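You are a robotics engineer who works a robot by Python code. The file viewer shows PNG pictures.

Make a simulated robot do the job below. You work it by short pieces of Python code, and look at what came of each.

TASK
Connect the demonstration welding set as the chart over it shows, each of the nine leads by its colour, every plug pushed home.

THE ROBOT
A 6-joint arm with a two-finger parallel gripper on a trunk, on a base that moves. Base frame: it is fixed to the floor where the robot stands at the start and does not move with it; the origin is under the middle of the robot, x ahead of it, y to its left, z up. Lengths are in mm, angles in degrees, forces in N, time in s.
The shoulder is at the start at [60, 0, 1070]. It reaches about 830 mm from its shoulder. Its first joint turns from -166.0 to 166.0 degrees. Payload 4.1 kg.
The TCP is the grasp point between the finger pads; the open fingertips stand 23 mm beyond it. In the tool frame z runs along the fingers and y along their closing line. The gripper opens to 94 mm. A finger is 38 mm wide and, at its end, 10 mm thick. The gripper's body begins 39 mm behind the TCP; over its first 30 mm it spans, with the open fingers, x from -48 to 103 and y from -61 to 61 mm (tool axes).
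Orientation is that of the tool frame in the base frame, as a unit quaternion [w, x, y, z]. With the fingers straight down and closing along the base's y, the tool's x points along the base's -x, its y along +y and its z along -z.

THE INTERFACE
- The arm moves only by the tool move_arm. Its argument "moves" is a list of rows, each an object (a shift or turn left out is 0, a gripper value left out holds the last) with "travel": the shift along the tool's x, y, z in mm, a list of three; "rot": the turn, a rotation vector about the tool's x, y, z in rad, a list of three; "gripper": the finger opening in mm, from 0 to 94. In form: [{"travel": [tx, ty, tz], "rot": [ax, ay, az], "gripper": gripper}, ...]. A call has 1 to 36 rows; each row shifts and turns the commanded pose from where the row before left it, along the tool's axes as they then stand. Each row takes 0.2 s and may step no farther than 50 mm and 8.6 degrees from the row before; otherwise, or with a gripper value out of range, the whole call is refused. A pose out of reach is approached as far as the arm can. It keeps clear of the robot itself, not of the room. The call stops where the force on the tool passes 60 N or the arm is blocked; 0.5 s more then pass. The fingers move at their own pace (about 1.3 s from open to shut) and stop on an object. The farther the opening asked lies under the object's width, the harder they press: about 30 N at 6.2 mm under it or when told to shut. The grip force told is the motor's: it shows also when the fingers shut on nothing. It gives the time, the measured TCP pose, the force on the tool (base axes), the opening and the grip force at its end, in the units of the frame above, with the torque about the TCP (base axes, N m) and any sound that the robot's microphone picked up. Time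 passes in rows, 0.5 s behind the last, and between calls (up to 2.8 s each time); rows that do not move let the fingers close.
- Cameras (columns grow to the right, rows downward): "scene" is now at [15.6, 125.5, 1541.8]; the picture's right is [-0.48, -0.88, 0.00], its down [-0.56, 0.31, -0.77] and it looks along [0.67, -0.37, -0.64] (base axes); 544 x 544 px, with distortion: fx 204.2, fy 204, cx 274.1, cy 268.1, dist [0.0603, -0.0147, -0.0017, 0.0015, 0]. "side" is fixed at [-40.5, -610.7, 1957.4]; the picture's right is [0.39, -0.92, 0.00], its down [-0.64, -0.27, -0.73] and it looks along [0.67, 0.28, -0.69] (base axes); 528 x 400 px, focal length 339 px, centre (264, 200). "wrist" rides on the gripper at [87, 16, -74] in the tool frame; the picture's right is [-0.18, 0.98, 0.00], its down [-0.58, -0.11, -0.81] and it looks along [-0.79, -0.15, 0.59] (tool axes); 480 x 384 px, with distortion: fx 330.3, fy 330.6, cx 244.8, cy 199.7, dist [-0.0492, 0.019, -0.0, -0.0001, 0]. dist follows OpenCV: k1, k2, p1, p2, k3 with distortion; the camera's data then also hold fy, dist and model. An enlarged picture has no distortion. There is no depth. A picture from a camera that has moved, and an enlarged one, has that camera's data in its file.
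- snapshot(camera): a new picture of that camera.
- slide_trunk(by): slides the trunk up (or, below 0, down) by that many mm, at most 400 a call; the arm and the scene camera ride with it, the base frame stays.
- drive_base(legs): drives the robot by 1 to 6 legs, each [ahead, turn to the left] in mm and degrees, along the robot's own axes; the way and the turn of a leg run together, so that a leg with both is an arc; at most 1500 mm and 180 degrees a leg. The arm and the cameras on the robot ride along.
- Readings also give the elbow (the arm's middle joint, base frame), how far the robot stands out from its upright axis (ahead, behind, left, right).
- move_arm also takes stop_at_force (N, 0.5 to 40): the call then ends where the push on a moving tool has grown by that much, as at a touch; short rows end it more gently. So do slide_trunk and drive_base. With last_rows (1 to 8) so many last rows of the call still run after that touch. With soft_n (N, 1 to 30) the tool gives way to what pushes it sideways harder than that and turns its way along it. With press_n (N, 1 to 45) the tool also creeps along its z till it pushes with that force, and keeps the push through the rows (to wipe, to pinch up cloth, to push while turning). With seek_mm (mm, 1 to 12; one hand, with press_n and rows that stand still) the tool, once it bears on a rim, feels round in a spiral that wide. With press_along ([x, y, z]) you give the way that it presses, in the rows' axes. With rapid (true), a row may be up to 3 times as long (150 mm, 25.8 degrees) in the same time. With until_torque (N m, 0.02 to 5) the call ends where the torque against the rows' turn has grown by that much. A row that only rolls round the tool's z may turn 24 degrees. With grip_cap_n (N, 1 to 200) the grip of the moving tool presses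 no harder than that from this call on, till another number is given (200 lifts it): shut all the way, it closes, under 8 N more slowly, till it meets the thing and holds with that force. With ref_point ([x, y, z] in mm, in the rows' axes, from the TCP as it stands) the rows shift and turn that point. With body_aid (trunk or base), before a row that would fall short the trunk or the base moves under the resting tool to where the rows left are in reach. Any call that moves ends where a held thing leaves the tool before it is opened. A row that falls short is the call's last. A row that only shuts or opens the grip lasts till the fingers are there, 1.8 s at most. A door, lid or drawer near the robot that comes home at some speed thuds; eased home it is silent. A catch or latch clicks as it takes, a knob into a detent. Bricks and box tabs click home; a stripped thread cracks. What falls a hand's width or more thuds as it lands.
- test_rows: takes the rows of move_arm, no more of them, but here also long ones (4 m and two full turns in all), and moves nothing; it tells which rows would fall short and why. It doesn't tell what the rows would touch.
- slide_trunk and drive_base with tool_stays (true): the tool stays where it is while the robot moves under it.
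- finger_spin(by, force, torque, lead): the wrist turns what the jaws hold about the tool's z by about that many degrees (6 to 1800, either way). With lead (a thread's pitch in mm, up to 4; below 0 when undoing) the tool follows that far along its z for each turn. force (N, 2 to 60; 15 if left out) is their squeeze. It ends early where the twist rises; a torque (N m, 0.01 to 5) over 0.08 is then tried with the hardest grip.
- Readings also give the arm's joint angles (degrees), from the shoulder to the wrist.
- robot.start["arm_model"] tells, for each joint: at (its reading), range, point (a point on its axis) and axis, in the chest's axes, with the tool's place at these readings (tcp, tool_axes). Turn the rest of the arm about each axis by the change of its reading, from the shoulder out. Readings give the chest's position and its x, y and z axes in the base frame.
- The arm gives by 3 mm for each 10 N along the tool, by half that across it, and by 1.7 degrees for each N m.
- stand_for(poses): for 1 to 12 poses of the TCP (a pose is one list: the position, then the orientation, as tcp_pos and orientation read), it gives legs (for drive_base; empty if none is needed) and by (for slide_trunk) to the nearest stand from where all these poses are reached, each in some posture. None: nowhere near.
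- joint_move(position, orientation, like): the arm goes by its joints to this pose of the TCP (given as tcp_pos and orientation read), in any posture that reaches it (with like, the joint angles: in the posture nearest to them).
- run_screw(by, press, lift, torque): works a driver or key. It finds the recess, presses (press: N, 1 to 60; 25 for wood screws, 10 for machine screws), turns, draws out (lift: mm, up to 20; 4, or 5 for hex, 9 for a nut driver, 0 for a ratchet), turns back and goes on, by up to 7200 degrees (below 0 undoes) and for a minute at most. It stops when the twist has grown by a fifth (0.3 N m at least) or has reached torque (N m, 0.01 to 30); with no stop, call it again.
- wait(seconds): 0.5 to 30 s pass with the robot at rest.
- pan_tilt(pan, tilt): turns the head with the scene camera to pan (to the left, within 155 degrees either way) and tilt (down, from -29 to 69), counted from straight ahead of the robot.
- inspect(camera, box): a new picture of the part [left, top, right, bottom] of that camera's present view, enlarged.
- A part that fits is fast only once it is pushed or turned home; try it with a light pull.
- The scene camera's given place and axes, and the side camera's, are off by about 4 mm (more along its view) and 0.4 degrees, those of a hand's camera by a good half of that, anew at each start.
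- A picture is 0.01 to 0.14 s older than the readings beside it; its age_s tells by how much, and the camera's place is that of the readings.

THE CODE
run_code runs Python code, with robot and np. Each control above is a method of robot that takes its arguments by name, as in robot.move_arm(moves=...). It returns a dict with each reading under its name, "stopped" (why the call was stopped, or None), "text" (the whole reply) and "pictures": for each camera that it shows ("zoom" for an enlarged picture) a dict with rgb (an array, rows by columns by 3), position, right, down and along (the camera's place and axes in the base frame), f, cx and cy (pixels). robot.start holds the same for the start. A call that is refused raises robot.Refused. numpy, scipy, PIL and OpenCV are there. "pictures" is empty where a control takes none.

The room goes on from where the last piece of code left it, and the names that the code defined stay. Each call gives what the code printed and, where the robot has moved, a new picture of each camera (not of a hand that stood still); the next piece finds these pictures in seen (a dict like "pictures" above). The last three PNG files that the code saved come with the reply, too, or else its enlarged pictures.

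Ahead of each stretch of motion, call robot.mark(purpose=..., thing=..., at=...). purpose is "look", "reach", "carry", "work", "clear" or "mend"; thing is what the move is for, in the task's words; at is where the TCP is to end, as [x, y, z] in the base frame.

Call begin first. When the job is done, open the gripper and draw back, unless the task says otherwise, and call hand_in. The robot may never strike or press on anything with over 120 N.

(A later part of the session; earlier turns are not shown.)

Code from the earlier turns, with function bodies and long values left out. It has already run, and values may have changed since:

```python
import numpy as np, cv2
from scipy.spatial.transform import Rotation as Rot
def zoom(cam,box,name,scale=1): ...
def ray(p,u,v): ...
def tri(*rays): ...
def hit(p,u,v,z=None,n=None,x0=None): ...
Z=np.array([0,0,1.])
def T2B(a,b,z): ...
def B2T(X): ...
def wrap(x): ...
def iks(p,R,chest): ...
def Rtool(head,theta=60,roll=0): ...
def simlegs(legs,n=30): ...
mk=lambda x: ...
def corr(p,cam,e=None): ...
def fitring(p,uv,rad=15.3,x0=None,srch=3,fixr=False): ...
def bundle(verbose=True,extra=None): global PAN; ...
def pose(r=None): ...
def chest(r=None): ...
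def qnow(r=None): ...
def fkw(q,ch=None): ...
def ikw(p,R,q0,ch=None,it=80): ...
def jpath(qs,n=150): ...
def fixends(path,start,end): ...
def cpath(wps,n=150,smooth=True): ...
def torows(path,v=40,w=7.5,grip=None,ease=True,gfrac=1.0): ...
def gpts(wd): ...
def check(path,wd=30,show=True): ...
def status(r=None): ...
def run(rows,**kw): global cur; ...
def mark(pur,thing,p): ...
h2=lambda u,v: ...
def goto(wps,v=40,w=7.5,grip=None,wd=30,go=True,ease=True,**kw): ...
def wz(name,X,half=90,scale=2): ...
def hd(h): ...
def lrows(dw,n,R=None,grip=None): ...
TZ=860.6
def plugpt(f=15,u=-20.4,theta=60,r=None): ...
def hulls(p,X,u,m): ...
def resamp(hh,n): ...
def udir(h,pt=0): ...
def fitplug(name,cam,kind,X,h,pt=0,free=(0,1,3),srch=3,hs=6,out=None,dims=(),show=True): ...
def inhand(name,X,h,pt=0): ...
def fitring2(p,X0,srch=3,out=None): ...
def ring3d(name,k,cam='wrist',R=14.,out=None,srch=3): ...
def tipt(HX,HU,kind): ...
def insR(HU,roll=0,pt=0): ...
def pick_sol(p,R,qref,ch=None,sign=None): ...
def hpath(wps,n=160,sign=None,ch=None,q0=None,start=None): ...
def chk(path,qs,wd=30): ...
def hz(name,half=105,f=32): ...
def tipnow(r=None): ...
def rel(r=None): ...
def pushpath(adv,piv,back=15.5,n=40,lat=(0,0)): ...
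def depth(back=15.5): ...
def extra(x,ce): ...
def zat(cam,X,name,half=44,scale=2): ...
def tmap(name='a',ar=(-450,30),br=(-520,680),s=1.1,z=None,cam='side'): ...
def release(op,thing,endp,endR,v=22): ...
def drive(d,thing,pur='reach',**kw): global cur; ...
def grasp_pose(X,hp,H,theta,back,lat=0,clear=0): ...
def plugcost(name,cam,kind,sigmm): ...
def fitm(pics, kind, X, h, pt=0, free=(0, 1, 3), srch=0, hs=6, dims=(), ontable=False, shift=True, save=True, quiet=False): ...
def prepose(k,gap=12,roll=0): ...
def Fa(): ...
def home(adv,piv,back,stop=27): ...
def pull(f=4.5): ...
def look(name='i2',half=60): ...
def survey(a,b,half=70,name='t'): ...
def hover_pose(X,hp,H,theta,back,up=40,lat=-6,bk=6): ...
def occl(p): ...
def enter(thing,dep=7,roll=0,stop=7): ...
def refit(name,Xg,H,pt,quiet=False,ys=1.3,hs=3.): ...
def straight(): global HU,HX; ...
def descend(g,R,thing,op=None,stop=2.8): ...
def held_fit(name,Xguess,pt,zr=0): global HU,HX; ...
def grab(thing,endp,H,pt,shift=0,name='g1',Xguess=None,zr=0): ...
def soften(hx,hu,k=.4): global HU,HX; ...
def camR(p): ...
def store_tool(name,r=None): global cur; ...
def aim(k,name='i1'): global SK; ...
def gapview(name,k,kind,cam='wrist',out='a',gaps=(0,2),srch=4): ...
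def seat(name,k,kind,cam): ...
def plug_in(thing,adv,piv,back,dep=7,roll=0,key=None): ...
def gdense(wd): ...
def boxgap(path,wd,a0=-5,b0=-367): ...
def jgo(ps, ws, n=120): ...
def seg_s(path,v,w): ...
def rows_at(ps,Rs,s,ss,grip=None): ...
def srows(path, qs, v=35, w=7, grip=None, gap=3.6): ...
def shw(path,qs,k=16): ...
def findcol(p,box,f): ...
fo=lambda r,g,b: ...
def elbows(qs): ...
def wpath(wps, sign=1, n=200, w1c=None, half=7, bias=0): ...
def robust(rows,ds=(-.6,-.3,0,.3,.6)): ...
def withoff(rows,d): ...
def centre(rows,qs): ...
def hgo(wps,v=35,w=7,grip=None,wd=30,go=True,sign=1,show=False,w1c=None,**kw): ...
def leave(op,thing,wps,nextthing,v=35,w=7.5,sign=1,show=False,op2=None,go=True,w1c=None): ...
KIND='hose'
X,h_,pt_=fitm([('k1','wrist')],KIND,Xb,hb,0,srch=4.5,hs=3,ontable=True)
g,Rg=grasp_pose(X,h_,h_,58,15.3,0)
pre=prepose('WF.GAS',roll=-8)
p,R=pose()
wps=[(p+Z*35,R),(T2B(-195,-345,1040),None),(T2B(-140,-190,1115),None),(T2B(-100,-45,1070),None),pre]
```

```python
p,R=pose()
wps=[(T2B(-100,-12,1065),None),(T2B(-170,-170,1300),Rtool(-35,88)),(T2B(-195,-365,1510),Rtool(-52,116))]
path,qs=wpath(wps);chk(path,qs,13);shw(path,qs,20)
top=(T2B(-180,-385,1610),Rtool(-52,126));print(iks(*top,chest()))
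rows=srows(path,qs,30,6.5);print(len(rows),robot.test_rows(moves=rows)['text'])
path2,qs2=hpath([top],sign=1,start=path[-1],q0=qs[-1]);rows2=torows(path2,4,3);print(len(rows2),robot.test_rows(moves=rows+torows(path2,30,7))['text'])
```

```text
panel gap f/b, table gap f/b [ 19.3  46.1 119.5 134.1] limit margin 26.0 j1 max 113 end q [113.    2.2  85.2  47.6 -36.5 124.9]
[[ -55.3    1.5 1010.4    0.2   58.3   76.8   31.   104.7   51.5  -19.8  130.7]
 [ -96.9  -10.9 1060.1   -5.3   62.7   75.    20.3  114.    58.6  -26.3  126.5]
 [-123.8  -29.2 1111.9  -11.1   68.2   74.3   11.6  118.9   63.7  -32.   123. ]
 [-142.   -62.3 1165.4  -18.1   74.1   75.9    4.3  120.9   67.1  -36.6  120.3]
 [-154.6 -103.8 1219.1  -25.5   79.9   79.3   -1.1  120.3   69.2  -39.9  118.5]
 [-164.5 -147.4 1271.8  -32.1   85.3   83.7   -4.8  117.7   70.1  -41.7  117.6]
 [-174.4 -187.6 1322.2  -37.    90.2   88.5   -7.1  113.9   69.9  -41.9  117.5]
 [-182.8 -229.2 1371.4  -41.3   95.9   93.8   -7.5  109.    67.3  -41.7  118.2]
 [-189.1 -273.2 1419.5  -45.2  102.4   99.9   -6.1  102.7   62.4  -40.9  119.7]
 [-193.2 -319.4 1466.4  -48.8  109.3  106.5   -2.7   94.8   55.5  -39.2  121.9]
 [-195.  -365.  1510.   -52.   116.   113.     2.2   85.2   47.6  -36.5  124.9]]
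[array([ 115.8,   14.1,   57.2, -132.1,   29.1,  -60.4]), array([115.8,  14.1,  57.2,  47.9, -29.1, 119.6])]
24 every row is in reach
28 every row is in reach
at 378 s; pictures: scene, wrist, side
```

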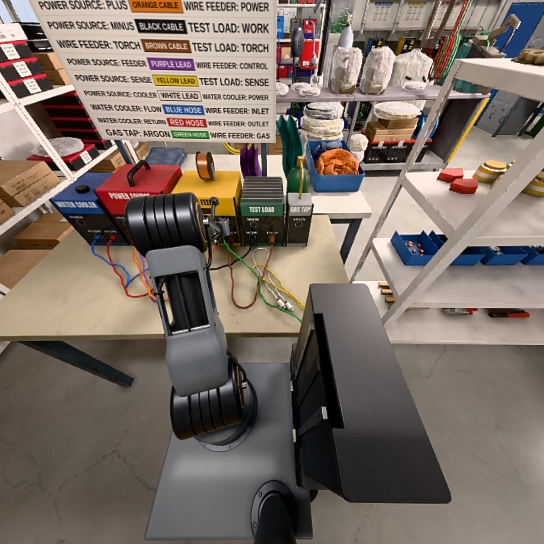

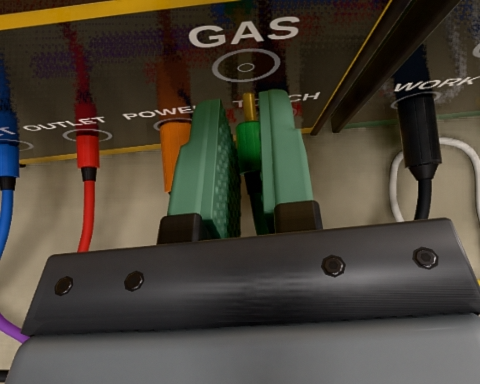

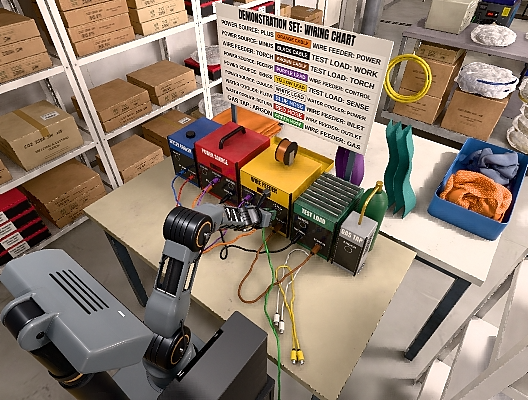

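```python
top=(T2B(-184,-380,1585),Rtool(-52,124))
path,qs=wpath(wps+[top],n=300);ps_,Rs_,s_=seg_s(path,30,6.5)
z_=ps_[:,2];k=np.interp(z_,[0,1440,1515,1600],[1,1,5,7]);s2=np.r_[0,np.cumsum(np.diff(s_)*k[1:])]
n=int(np.ceil(s2[-1]))+1;wt=np.ones(n);wt[0]=.35;wt[1]=.75;rows=rows_at(ps_,Rs_,s2,np.r_[0,np.cumsum(wt)]/wt.sum()*s2[-1]);print(len(rows))
mark('mend','green hose, free end over the table edge',top[0]);run(rows)
_=zoom('side',[225,220,385,400],'z',2)
```

```text
44
t 385.4 stop: None | tcp [-193.2 -374.9 1546.7] head -51.9 theta 119.8 roll 0.2 | F(a,b,z) [ 0.7  0.1 -0.5] w 12.4 gf 30.1 q [114.7   5.4  76.6  46.1 -33.9 124.8] chest z 1070.0
   >> joints allow a turn about the tool's z of: [40.0, -290.0]
t 387.3 stop: None | tcp [-186.1 -379.7 1583.1] head -52.1 theta 123.8 roll 0.1 | F(a,b,z) [ 0.   0.3 -1.2] w 12.4 gf 30.2 q [115.4   9.8  66.6  46.  -31.7 123. ] chest z 1070.0
   >> joints allow a turn about the tool's z of: [50.0, -290.0]
at 388 s; pictures: scene, wrist, side, z.png
```

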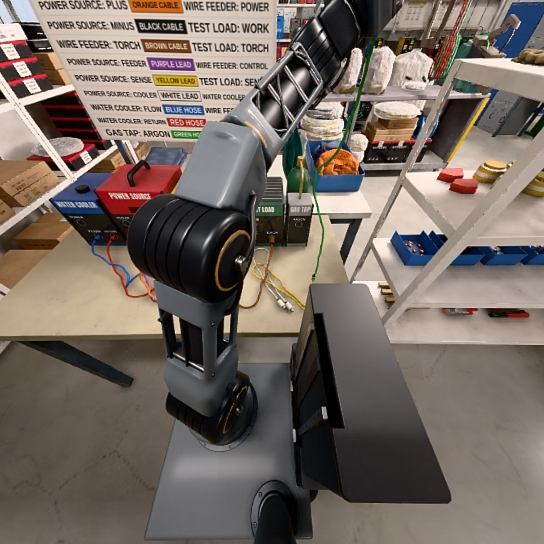

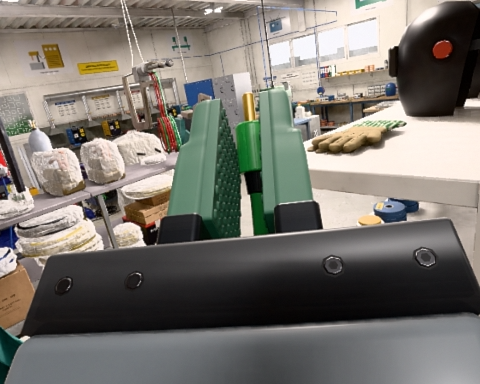

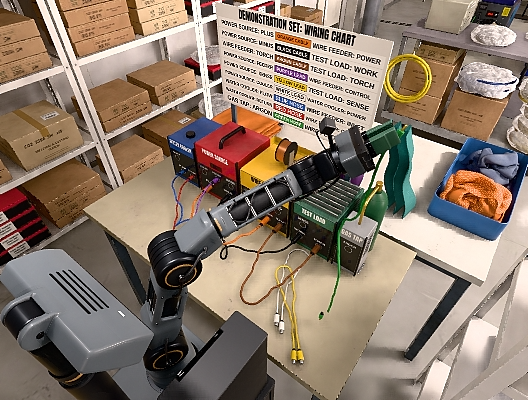

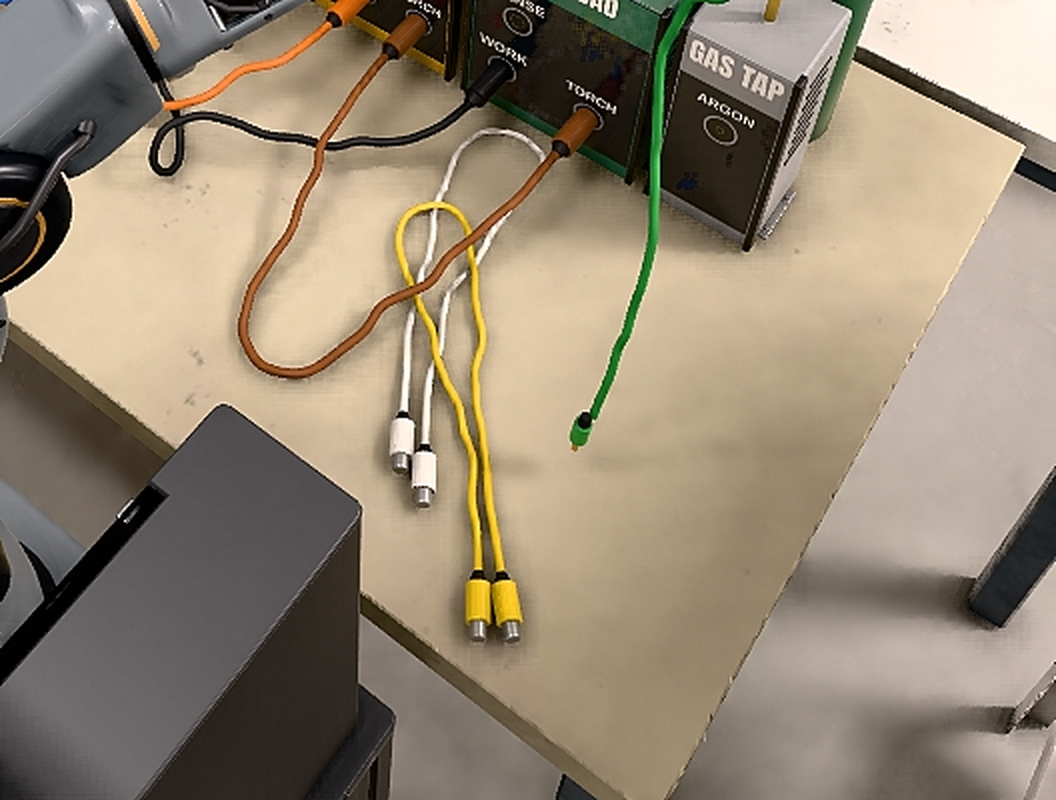

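```python
fg=lambda r,g,b:(g>r+35)&(g>b+35)
def findlow(p,box):
    im=p['rgb'].astype(int);m=fg(im[...,0],im[...,1],im[...,2]);mm=np.zeros_like(m);mm[box[1]:box[3],box[0]:box[2]]=True;m&=mm
    ys,xs=np.nonzero(m)
    if len(ys)==0: return None
    k=ys>ys.max()-4;return xs[k].mean(),ys[k].mean()
a_=findlow(seen['side'],(290,285,380,350));b_=findlow(seen['scene'],(295,255,345,290));print(a_,b_)
X_,e=tri(ray(corr(seen['side'],'side'),*a_),ray(corr(seen['scene'],'scene'),*b_));print(B2T(X_),e)
for i in range(10):
    s1=robot.snapshot(camera='side');a_=findlow(s1['pictures']['side'],(290,283,390,360))
    print(s1['text'][:40].replace('\n',' '),B2T(hit(corr(s1['pictures']['side'],'side'),*a_,B2T(X_)[2])) if a_ else None)
```

```text
(np.float64(320.6), np.float64(315.7)) (np.float64(313.1666666666667), np.float64(277.8333333333333))
[-254.2 -355.7  932.1] [1.776910313188958, 1.7769103131888089]
taken [-234.1 -379.2  932.1]
taken [-192.4 -413.7  932.1]
taken [-181.3 -424.2  932.1]
taken [-191.7 -421.6  932.1]
taken [-220.5 -401.1  932.1]
taken [-248.1 -378.   932.1]
taken [-256.1 -369.4  932.1]
taken [-249.8 -370.6  932.1]
taken [-233.9 -381.3  932.1]
taken [-204.3 -402.4  932.1]
at 392 s; pictures: none, as the robot has not moved
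```

```python
pre=prepose('WF.GAS',roll=-8)
wps=[(T2B(-150,-380,1540),Rtool(-52,118)),(T2B(-225,-350,1465),Rtool(-55,108)),(T2B(-275,-275,1380),Rtool(-55,98)),(T2B(-255,-160,1270),Rtool(-48,85)),(T2B(-185,-55,1150),Rtool(-28,72)),(T2B(-100,-4,1050),None),pre]
path,qs=wpath(wps,n=320);chk(path,qs,13);shw(path,qs,24)
ps_,Rs_,s_=seg_s(path,26,6);k=np.interp(ps_[:,2],[0,1380,1470,1600],[1,1,2,2.6]);s2=np.r_[0,np.cumsum(np.diff(s_)*k[1:])]
i=int(np.argmin(np.abs(ps_[:,2]-1330)))
def rws(lo,hi,ein=True,eout=True):
    L=hi-lo;n=int(np.ceil(L))+int(ein)+int(eout);wt=np.ones(n)
    if ein: wt[0]=.35;wt[1]=.75
    if eout: wt[-1]=.35;wt[-2]=.75
    return rows_at(ps_,Rs_,s2,lo+np.r_[0,np.cumsum(wt)]/wt.sum()*L)
rows=rws(0,s2[i]);t=robot.test_rows(moves=rows)['text'];print(len(rows),t,robot.test_rows(moves=torows(path,45,8))['text'])
if 'every row' in t:
    mark('mend','green hose, free end back on the table',path[i][0]);run(rows)
    _=zoom('side',[225,220,385,400],'z',2)
```

```text
panel gap f/b, table gap f/b [ 21.3  48.6 118.4 132.6] limit margin 17.9 j1 max 115 end q [ 76.5  30.9 105.2  50.7 -20.5 131.7]
[[-186.1 -379.7 1583.1  -52.1  123.8  115.2    9.7   67.    45.7  -32.1  123.1]
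 [-150.5 -379.9 1535.8  -52.1  117.4  112.6   12.8   68.3   52.7  -33.6  117.8]
 [-192.9 -366.8 1493.4  -53.9  111.3  112.     2.1   85.8   56.   -36.7  117. ]
 [-234.4 -340.6 1451.5  -55.3  106.5  109.4   -7.5  100.8   60.   -40.8  115.7]
 [-262.8 -303.  1408.9  -55.8  101.4  103.6  -14.9  112.2   66.4  -46.2  111.7]
 [-277.4 -261.5 1366.3  -54.3   96.4   96.   -19.5  120.7   72.4  -51.5  110.3]
 [-272.9 -215.8 1323.7  -52.2   90.8   86.9  -19.3  124.8   78.8  -57.3  111.1]
 [-258.9 -170.7 1281.1  -49.2   85.9   78.9  -15.8  126.8   82.9  -61.1  112.6]
 [-241.8 -129.8 1238.5  -43.    82.4   73.8  -11.7  128.8   82.7  -59.7  115.4]
 [-217.1  -89.7 1195.9  -35.1   77.7   70.8   -6.3  128.8   81.3  -53.8  120.5]
 [-187.1  -56.8 1152.9  -28.4   72.3   70.     0.9  126.3   79.   -46.8  124.9]
 [-152.8  -30.4 1108.8  -21.6   67.8   70.5    9.4  122.1   74.3  -40.   127.6]
 [-113.9   -8.7 1064.5  -12.8   63.8   72.3   18.5  116.3   65.6  -32.1  129.8]
 [ -70.8    1.8 1021.6   -2.9   59.8   75.5   28.   108.1   54.3  -23.2  131.4]
 [ -57.3    3.2 1009.3    0.2   58.6   76.5   30.9  105.2   50.7  -20.5  131.7]]
27 every row is in reach every row is in reach
t 401.3 stop: None | tcp [-273.5 -225.1 1331.2] head -52.3 theta 91.9 roll 1.8 | F(a,b,z) [-0.2 -0.1 -0.1] w 12.4 gf 29.9 q [ 88.8 -19.6 124.4  77.2 -55.9 111.3] chest z 1070.0
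   >> joints allow a turn about the tool's z of: [60.0, -280.0]
at 401 s; pictures: scene, wrist, side, z.png
```

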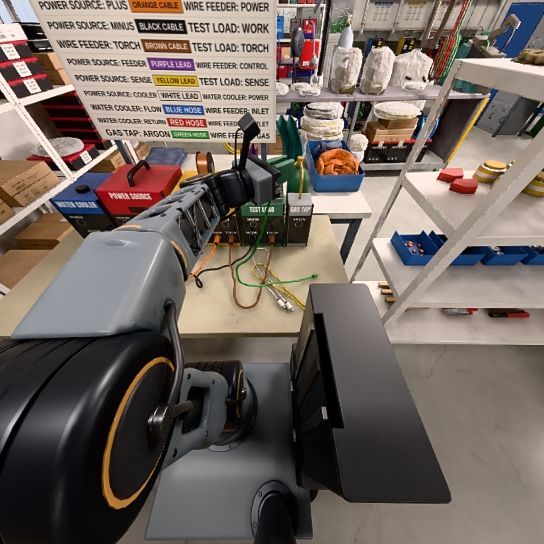

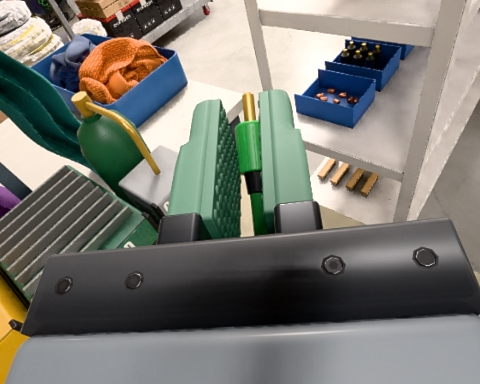

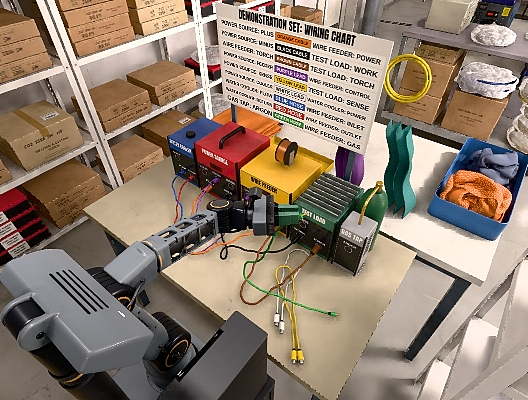

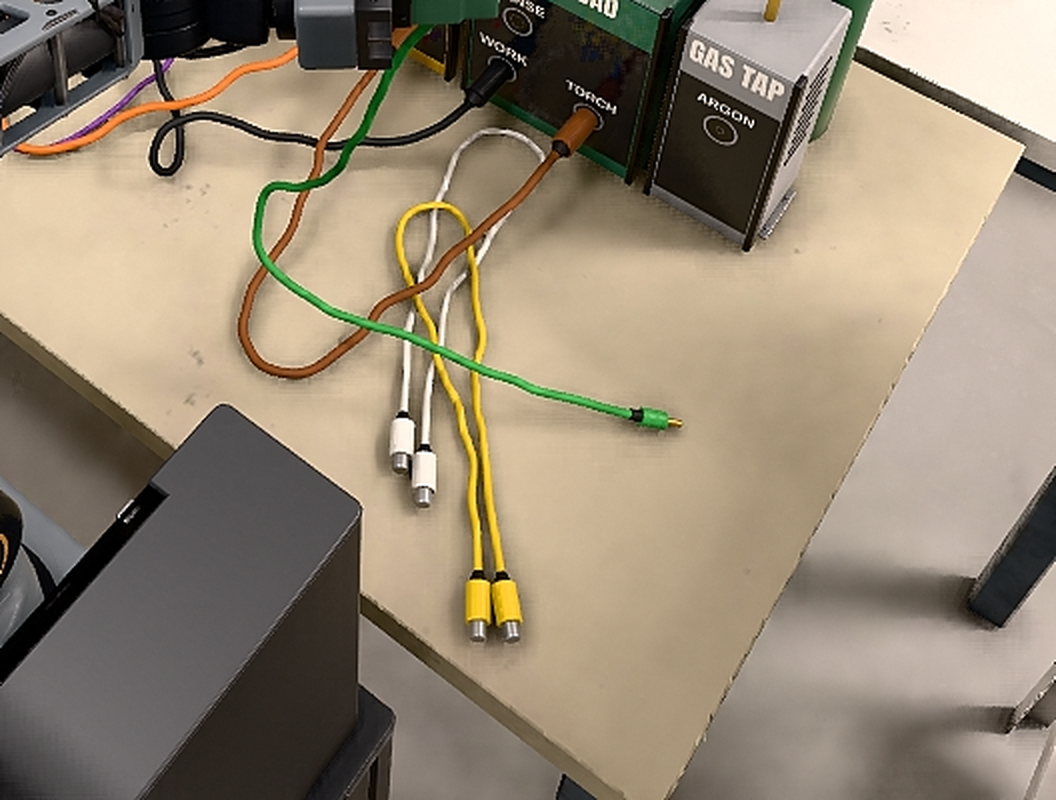

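```python
wps=[(T2B(-250,-120,1240),Rtool(-44,82)),(T2B(-190,-30,1140),Rtool(-26,71)),(T2B(-100,2,1045),None),pre]
mark('carry','green hose, first plug',pre[0])
hgo(wps,v=26,w=6,wd=13)
if np.linalg.norm(pose()[0]-pre[0])<7: hx,hu=aim('WF.GAS')
```

```text
panel gap f/b, table gap f/b [ 21.3  48.6 118.4 132.6] limit margin 17.5 j1 max 89 end q [ 76.6  30.9 105.2  50.6 -20.5 131.7]
t 406.0 stop: None | tcp [ -56.8    5.4 1011.2] head 0.2 theta 58.6 roll -7.8 | F(a,b,z) [-0.4  0.4  0.1] w 12.4 gf 30.6 q [ 76.5  30.8 105.   51.1 -20.2 131.4] chest z 1070.0
   >> joints allow a turn about the tool's z of: [40.0, -300.0]
i1 WF.GAS on plane [ -6.4  -0.1 992.9] r 13.36 hw 1.18 score 76 by size [ -4.4  -0.3 989. ]
i1 [-4.49, 0.22, 32.06] [0.527, -0.006, 0.85] corner ahead of barrel 4.7 score 3.54
tip moved in hand [-0.  -0.2  0. ] tip rel [-12.4   2.5   2. ]
at 406 s; pictures: scene, wrist, side, i1.png
```

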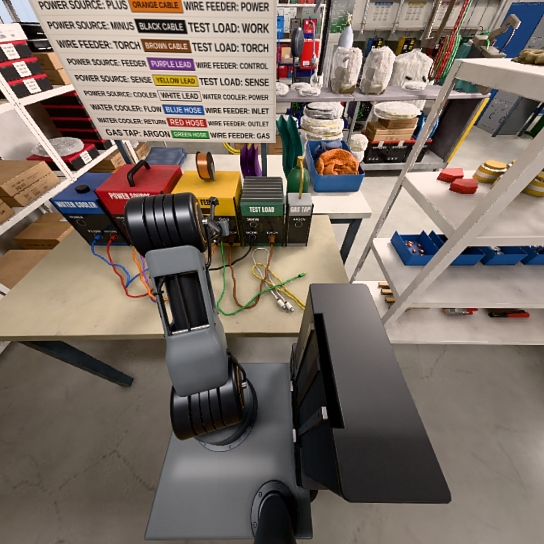

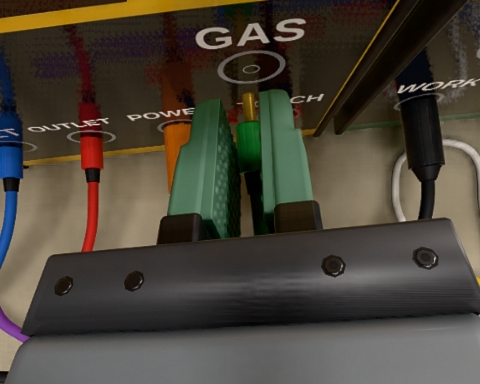

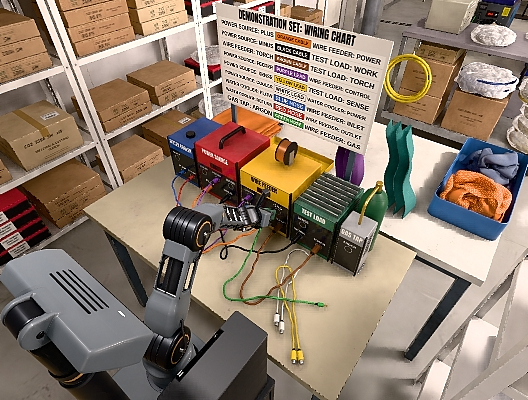

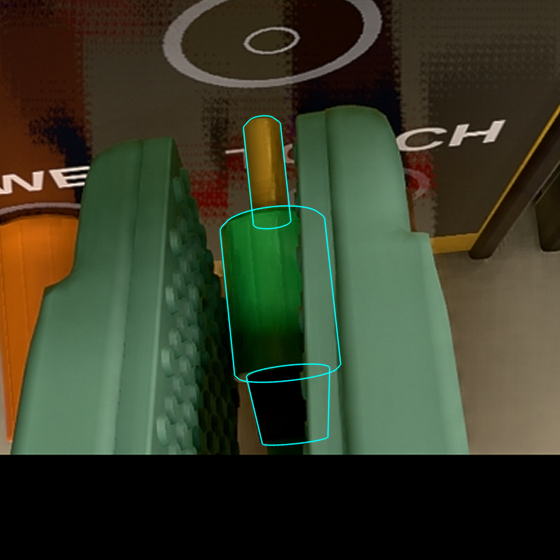

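```python
soften(hx,hu)
plug_in('green hose, first plug',16.5,14,15.5,dep=7,roll=-8,key='WF.GAS')
```

```text
t 407.7 stop: None | tcp [ -39.2    2.7 1009.6] head -0.0 theta 58.5 roll -7.8 | F(a,b,z) [-5.7 -2.4  0.4] w 12.4 gf 29.9 q [ 77.2  33.4 100.8  54.2 -18.8 127.7] chest z 1070.0
   >> joints allow a turn about the tool's z of: [40.0, -300.0]
tip rel [ 4.1 -0.   0.1]
t 409.6 stop: None | tcp [ -33.9    2.1 1006. ] head 0.0 theta 71.8 roll -8.2 | F(a,b,z) [-20.9  -2.2  -0.4] w 12.4 gf 29.6 q [ 77.6  36.8 103.9  26.4 -34.7 154.1] chest z 1069.7
   >> joints allow a turn about the tool's z of: [10.0, -320.0]
   >> heard: snap
depth [13.9 -0.3 -0.7] [0.04, 0.4, -0.1]
t 410.6 stop: None | tcp [ -34.3    2.  1005.7] head 0.0 theta 72.8 roll -8.1 | F(a,b,z) [ 4.  -0.4 -1.6] w 12.4 gf 30.0 q [ 77.5  36.6 104.9  25.2 -36.4 155.4] chest z 1070.0
   >> mean force: [4.89, -2.49, -0.94]
   >> joints allow a turn about the tool's z of: [10.0, -320.0]
[-0.1  3. ]
at 411 s; pictures: scene, wrist, side, i2.png
```

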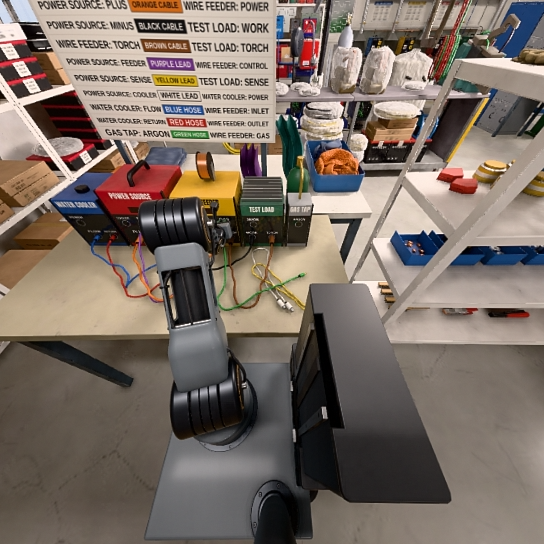

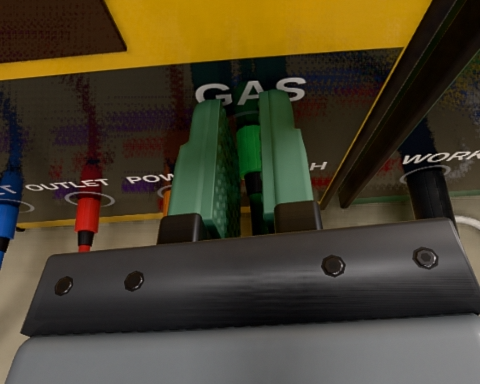

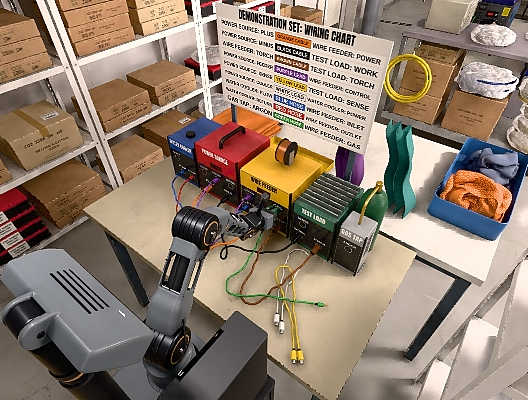

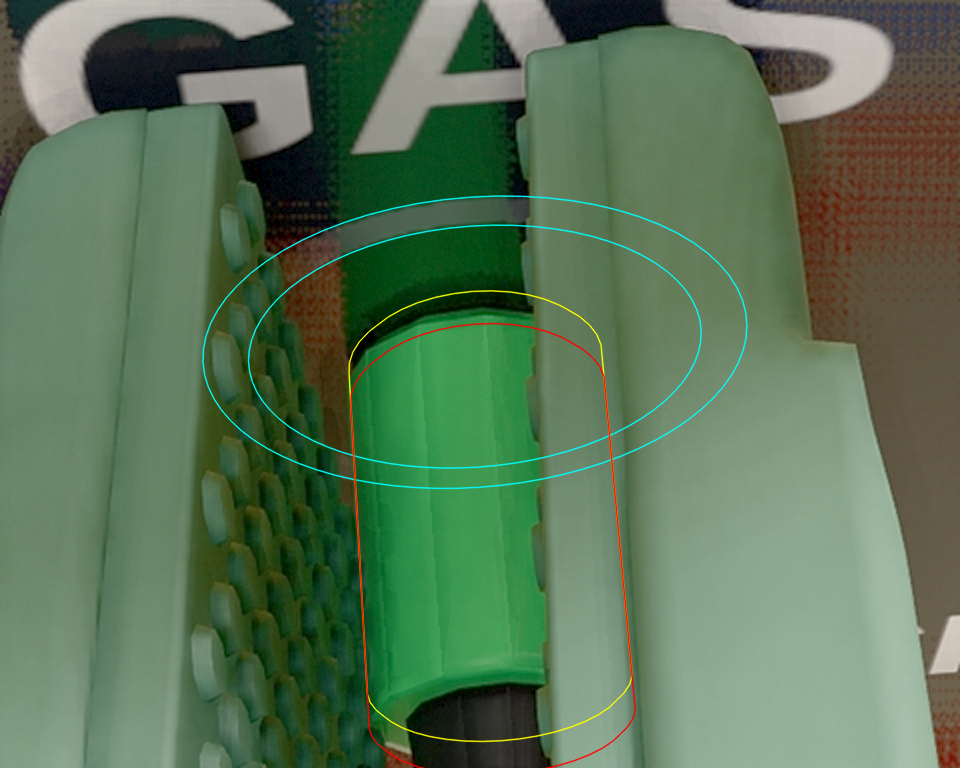

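```python
_=tmap(br=(-520,200),s=1.9)
survey(-215,-290,80)
Xb,hb,pb_=fitm([('t1','side'),('t2','scene')],KIND,T2B(-203,-325,TZ+7),-58,0,free=(0,1,3,4),srch=12,hs=6,ontable=True)
print(iks(*grasp_pose(Xb,hb,hb,58,15.3),chest()))
```

```text
t1 barrel front [-194.6 -316.1  869.3] head -62.2 pitch 4.9 score 8.38 {} [ 1.2 -0.6]
[array([ 101.1,   39.8,  120.2, -115.6,   47.3,  -21.3]), array([101.1,  39.8, 120.2,  64.4, -47.3, 158.7])]
at 411 s; pictures: a.png, survey_t.png, fit_t1.png
```

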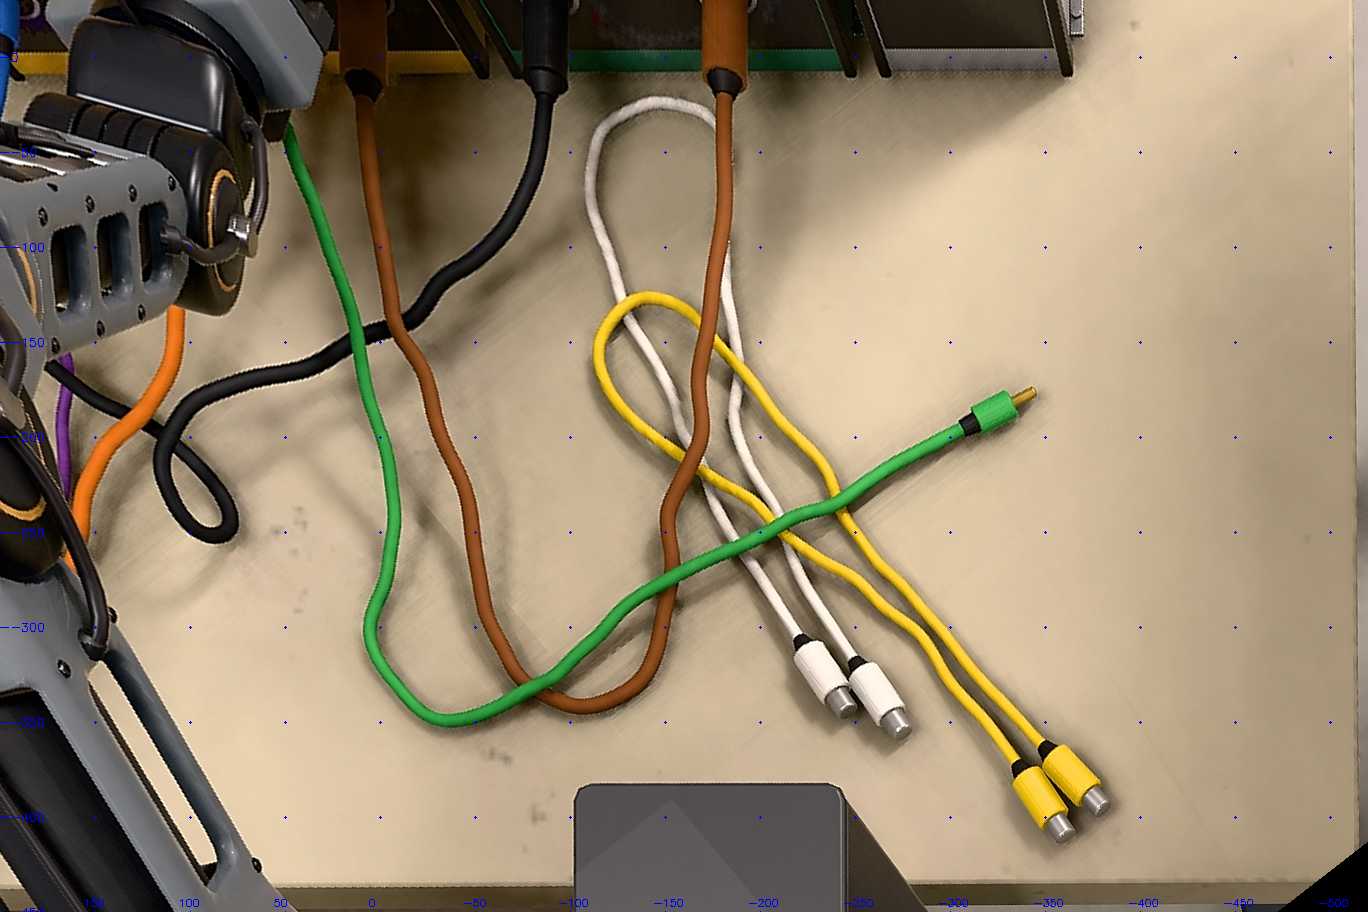

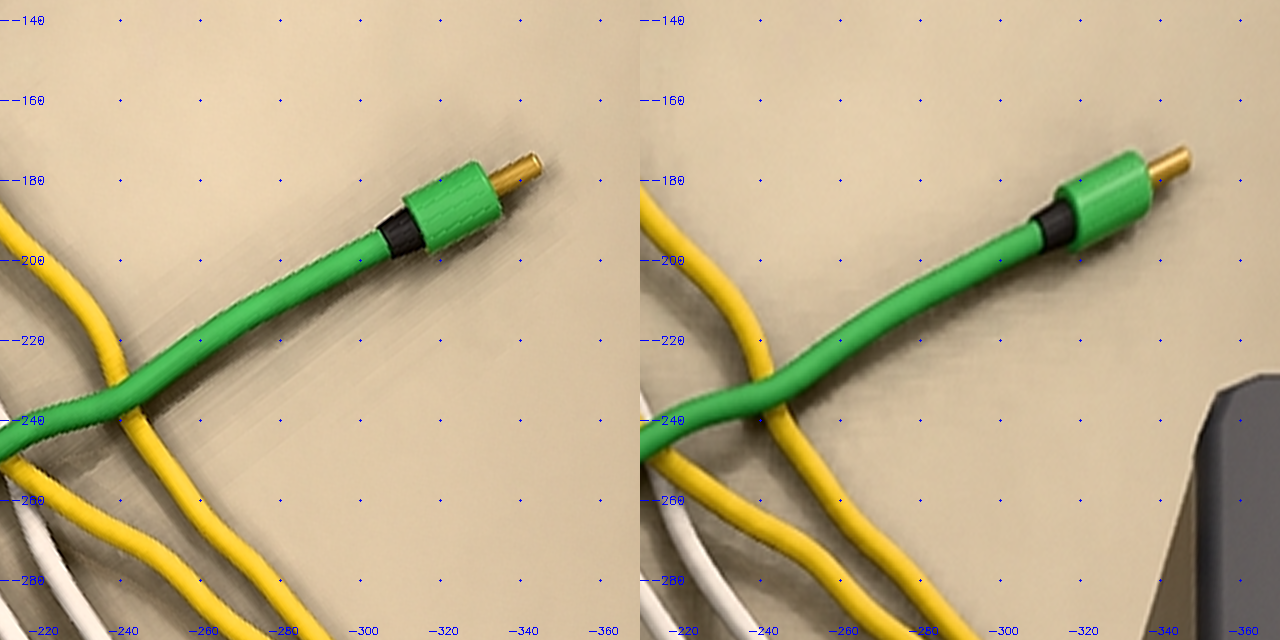

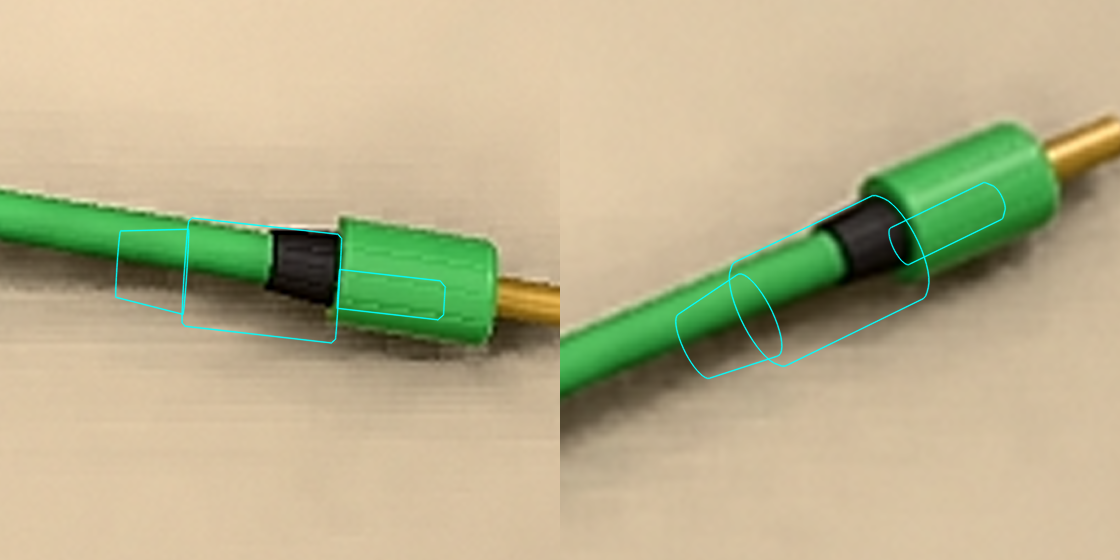

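```python
Xb,hb,pb_=fitm([('t1','side'),('t2','scene')],KIND,T2B(-182,-333,TZ+7),-62,0,free=(0,1,3,4),srch=3,hs=3,ontable=True,save=False)
assert np.linalg.norm(Xb-T2B(-182,-333,TZ+7))<6
hv=hover_pose(Xb,hb,hb,58,15.3,lat=-5,up=38)
wps=[(T2B(-105,-50,1065),None),(T2B(-175,-220,1020),None),hv]
leave(22,'green hose, first plug',wps,'green hose, second plug',show=True)
wz('k1',Xb-hd(hb)*5,80)
X,h_,pt_=fitm([('k1','wrist')],KIND,Xb,hb,0,srch=4.5,hs=3,ontable=True)
```

```text
t1 barrel front [-181.8 -332.4  867.6] head -61.6 pitch -0.8 score 10.86 {} [ 1.9 -1. ]
panel gap f/b, table gap f/b [-1.  53.  37.4 52.5] limit margin 17.0 j1 max 103 end q [103.1  34.1 120.2  66.8 -44.  152. ]
[[ -33.2    2.7 1007.3   -0.1   72.9   77.5   36.7  104.3   25.6  -36.1  155. ]
 [ -60.    -1.5 1039.1   -0.8   72.9   77.    29.1  110.6   27.9  -35.3  153.5]
 [ -89.8  -30.3 1060.4   -4.6   72.6   78.7   22.   117.5   30.8  -35.3  153.2]
 [-114.1  -63.5 1064.4   -9.3   71.4   81.2   17.6  122.6   34.   -35.4  152.9]
 [-133.6 -101.7 1058.8  -15.2   69.6   84.5   15.3  126.2   37.5  -35.7  152.6]
 [-150.  -143.8 1048.4  -22.3   67.7   88.5   14.7  128.3   41.4  -36.1  152.4]
 [-163.8 -185.4 1034.7  -30.    65.8   92.5   15.6  129.    45.7  -36.9  152.2]
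 [-175.7 -221.9 1019.   -37.8   64.1   96.    17.6  128.6   50.4  -38.   152.1]
 [-186.  -253.5  995.8  -45.6   62.    98.8   21.3  127.2   55.5  -39.6  152.1]
 [-194.6 -282.5  962.8  -53.7   59.7  101.2   27.2  124.4   61.1  -41.6  152. ]
 [-200.9 -307.5  926.3  -61.6   58.   103.1   34.1  120.2   66.8  -44.   152. ]]
t 412.4 stop: None | tcp [ -34.1    1.8 1005.8] head 0.0 theta 72.7 roll -8.1 | F(a,b,z) [-0.3 -0.2  0.3] w 22.3 gf 0.1 q [ 77.6  36.6 104.7  25.1 -36.  155.4] chest z 1070.0
   >> mean force: [-0.28, 0.03, 0.11]
   >> joints allow a turn about the tool's z of: [10.0, -320.0]
t 415.8 stop: None | tcp [-206.7 -308.1  926.4] head -61.6 theta 57.7 roll -0.1 | F(a,b,z) [ 1.  -0.5  1.4] w 22.3 gf 0.1 q [103.4  33.6 121.2  66.1 -43.8 152.5] chest z 1069.1
   >> joints allow a turn about the tool's z of: [20.0, -320.0]
k1 barrel front [-181.  -336.3  867.6] head -60.9 pitch 0.0 score 4.91 {} []
at 416 s; pictures: scene, wrist, side, fit_k1.png
```

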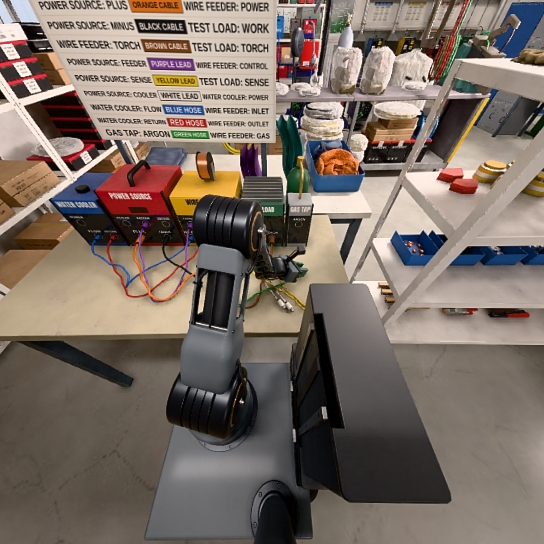

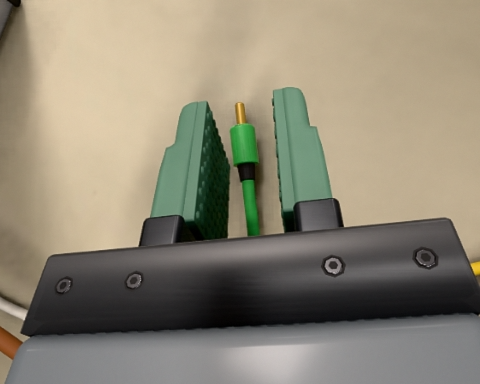

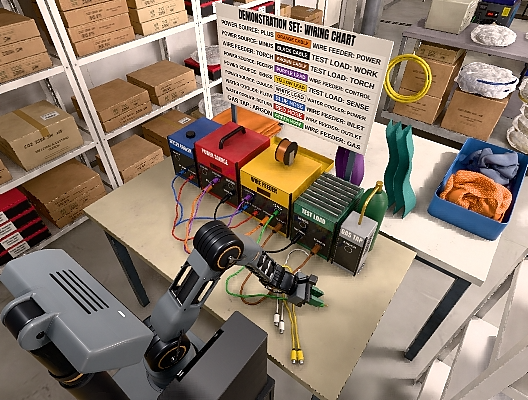

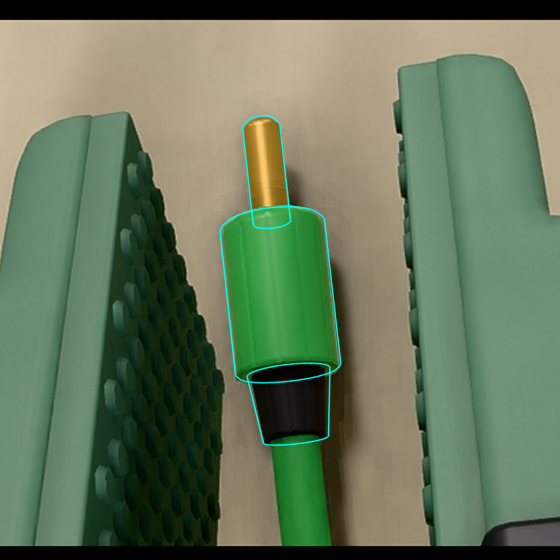

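```python
g,Rg=grasp_pose(X,h_,h_,58,15.3,0)
if descend(g,Rg,'green hose, second plug'):
    grab('green hose, second plug',T2B(-33,-313.3,1005),h_,0,Xguess=X)
    straight()
    for roll in(4,0):
        pre=prepose('GT.ARGON',roll=roll);print(roll,iks(*pre,chest()),iks(pre[0]+hd(0)*26,pre[1]@Rot.from_rotvec([0,np.radians(14),0]).as_matrix(),chest()))
```

```text
t 418.9 stop: stopped in row 13: the force on the tool changed by as much as was asked; the commanded pose now lies on the row's line, as far along as the tool got | tcp [-191.5 -315.3  887.6] head -61.2 theta 58.1 roll -0.3 | F(a,b,z) [ 0.  -0.5  0.8] w 22.3 gf 0.2 q [103.7  41.2 116.8  62.2 -45.4 156.7] chest z 1069.1
   >> joints allow a turn about the tool's z of: [10.0, -330.0]
   >> stopped in row 13: the force on the tool changed by as much as was asked; the commanded pose now lies on the row's line, as far along as the tool got
above aim by -0.7
t 420.0 stop: None | tcp [-192.7 -312.6  889.7] head -60.7 theta 58.3 roll -0.3 | F(a,b,z) [0.8 0.8 1.9] w 12.6 gf 29.9 q [103.8  41.  117.2  61.4 -45.3 157.1] chest z 1069.1
   >> mean force: [0.23, 0.66, 2.17]
   >> joints allow a turn about the tool's z of: [10.0, -330.0]
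g1 [-4.6, -0.11, 31.87] [0.525, -0.018, 0.851] corner ahead of barrel 4.9 score 3.68
4 [array([118.1,  37.4,  93.5, 101. ,  26.1,  65.4]), array([ 118.1,   37.4,   93.5,  -79. ,  -26.1, -114.6])] [array([117.4,  42.6,  92.2, 129.4,  36.1,  39.4]), array([ 117.4,   42.6,   92.2,  -50.6,  -36.1, -140.6])]
0 [array([117.2,  36.8,  94.5, 105. ,  23.7,  58.6]), array([ 117.2,   36.8,   94.5,  -75. ,  -23.7, -121.4])] [array([116.8,  42.2,  92.8, 132.1,  35.3,  33.4]), array([ 116.8,   42.2,   92.8,  -47.9,  -35.3, -146.6])]
at 420 s; pictures: scene, wrist, side, g1.png
```

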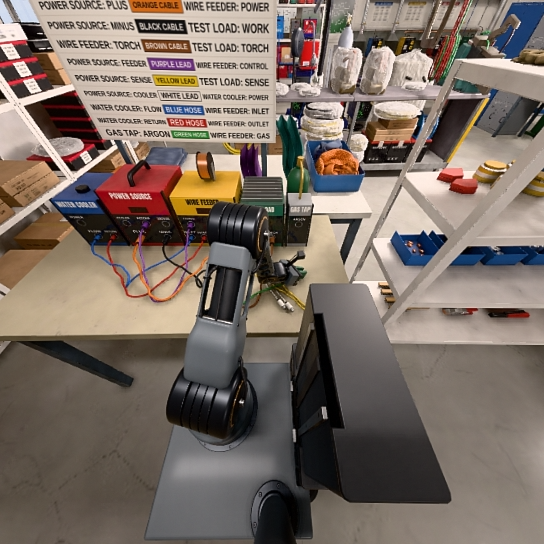

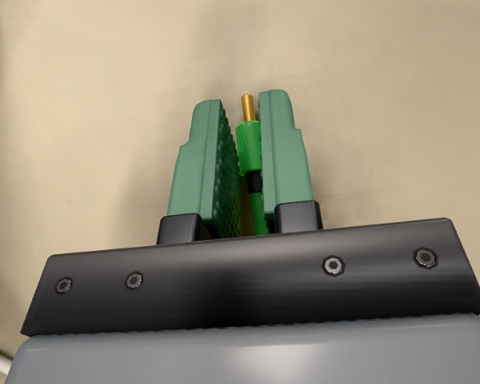

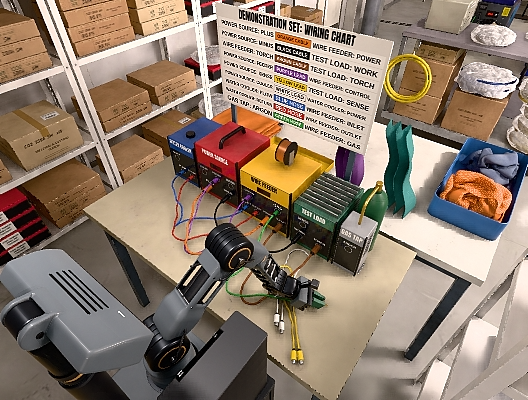

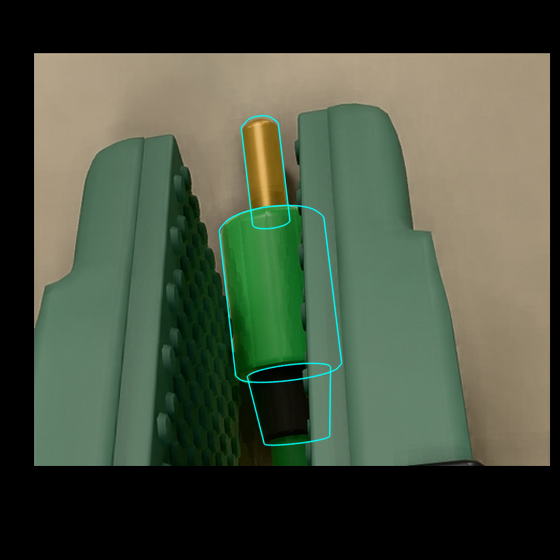

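```python
pre=prepose('GT.ARGON',roll=0);p,R=pose()
wps=[(p+Z*35,R),(T2B(-150,-316,985),None),(T2B(-95,-315,1012),None),pre]
mark('carry','green hose, second plug',pre[0])
hgo(wps,v=24,w=6.5,wd=13,show=True)
if np.linalg.norm(pose()[0]-pre[0])<7: hx,hu=aim('GT.ARGON')
```

```text
panel gap f/b, table gap f/b [21.1 48.6  1.7 16.4] limit margin 15.3 j1 max 117 end q [117.2  36.8  94.5 105.   23.7  58.6]
crossing joint5 -3.7 -> 3.8, joint4 93, step 13 mm
.....oooooo..........
[[-191.4 -313.8  890.6  -60.6   58.3  103.9   40.8  117.    61.7  -45.2  156.7]
 [-191.4 -313.8  912.1  -60.8   58.6  103.8   37.4  117.9   63.8  -44.4  153.9]
 [-190.7 -313.9  931.8  -60.4   58.1  103.9   34.1  118.4   66.7  -42.6  149.5]
 [-182.4 -314.4  950.9  -59.    56.9  104.2   31.5  117.2   69.9  -39.5  143.6]
 [-168.  -315.3  968.7  -56.1   55.   104.9   29.6  114.7   73.7  -34.8  136.1]
 [-152.1 -316.   983.3  -51.4   52.4  106.1   28.3  111.9   77.8  -28.5  127. ]
 [-135.8 -316.   995.7  -44.6   49.8  107.8   27.5  109.    82.5  -20.8  116.2]
 [-116.6 -315.7 1006.8  -35.7   47.7  109.8   27.7  105.3   91.9  -11.5   99.5]
 [ -96.4 -315.  1012.   -24.6   48.7  112.3   29.2  102.1   93.2   -0.9   89.8]
 [ -76.1 -314.2 1011.7  -12.1   51.3  114.9   32.4   98.1   94.3   11.1   79.3]
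 [ -55.9 -313.1 1009.5    0.2   58.3  117.2   36.8   94.5  105.    23.7   58.6]]
t 423.7 stop: None | tcp [ -56.8 -313.9 1007.7] head 0.1 theta 58.7 roll 0.0 | F(a,b,z) [-0.1 -0.8 -0.5] w 12.6 gf 29.8 q [117.3  37.   94.8 106.9  24.1  56.6] chest z 1069.1
   >> joints allow a turn about the tool's z of: [110.0, -230.0]
i1 GT.ARGON on plane [  -5.2 -317.1  996.7] r 12.84 hw 1.15 score 66 by size [  -0.3 -316.2  987.8]
i1 [-4.61, 0.23, 31.84] [0.525, -0.011, 0.851] corner ahead of barrel 4.9 score 3.40
tip moved in hand [-0.  -0.2 -0. ] tip rel [-14.4   1.7  -1.1]
at 424 s; pictures: scene, wrist, side, i1.png
```

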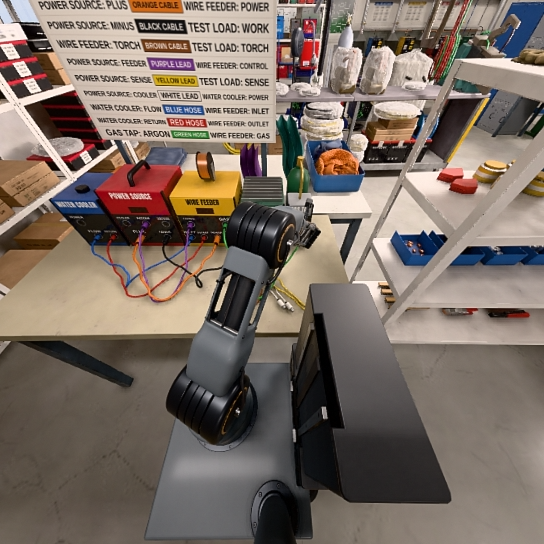

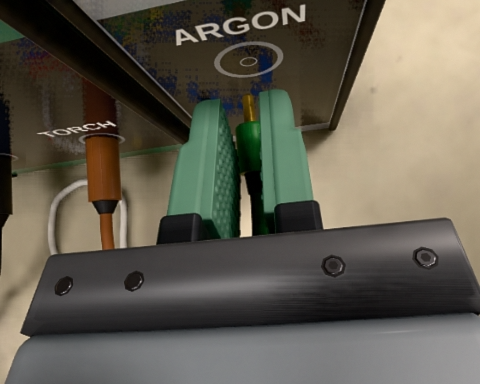

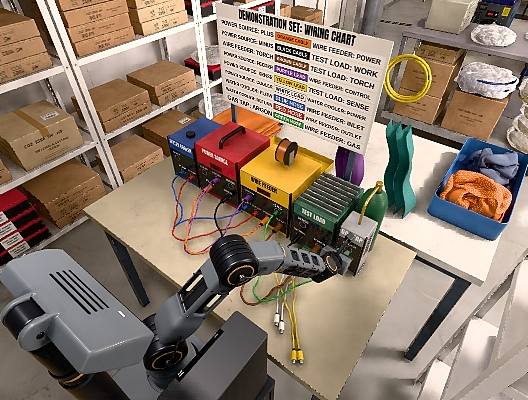

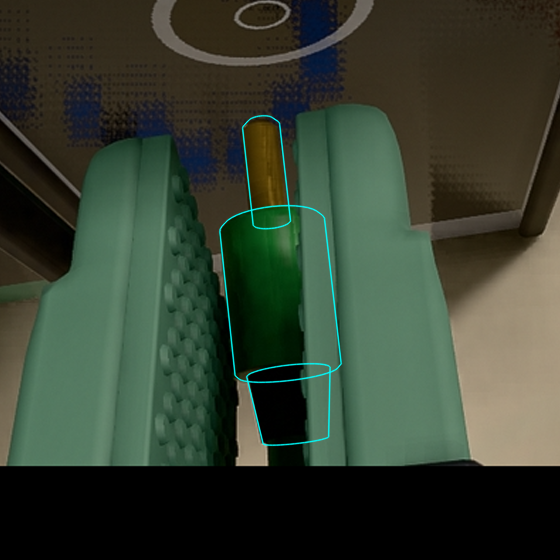

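```python
soften(hx,hu)
plug_in('green hose, second plug',16.5,14,15.5,dep=7,roll=0,key='GT.ARGON')
_=tmap(br=(-520,200),s=1.9)
```

```text
t 425.9 stop: stopped in row 8: the force on the tool changed by as much as was asked; the commanded pose now lies on the row's line, as far along as the tool got | tcp [ -42.3 -315.2 1008.5] head 0.1 theta 57.6 roll 0.1 | F(a,b,z) [-3.3 -0.8 -0.1] w 12.6 gf 30.1 q [116.5  38.9  90.4  99.9  22.4  64.5] chest z 1069.1
   >> joints allow a turn about the tool's z of: [110.0, -230.0]
   >> stopped in row 8: the force on the tool changed by as much as was asked; the commanded pose now lies on the row's line, as far along as the tool got
tip rel [-3.2  1.1 -0.9]
[ 3.1 -0.2]
at 426 s; pictures: scene, wrist, side, i2.png, a.png
```

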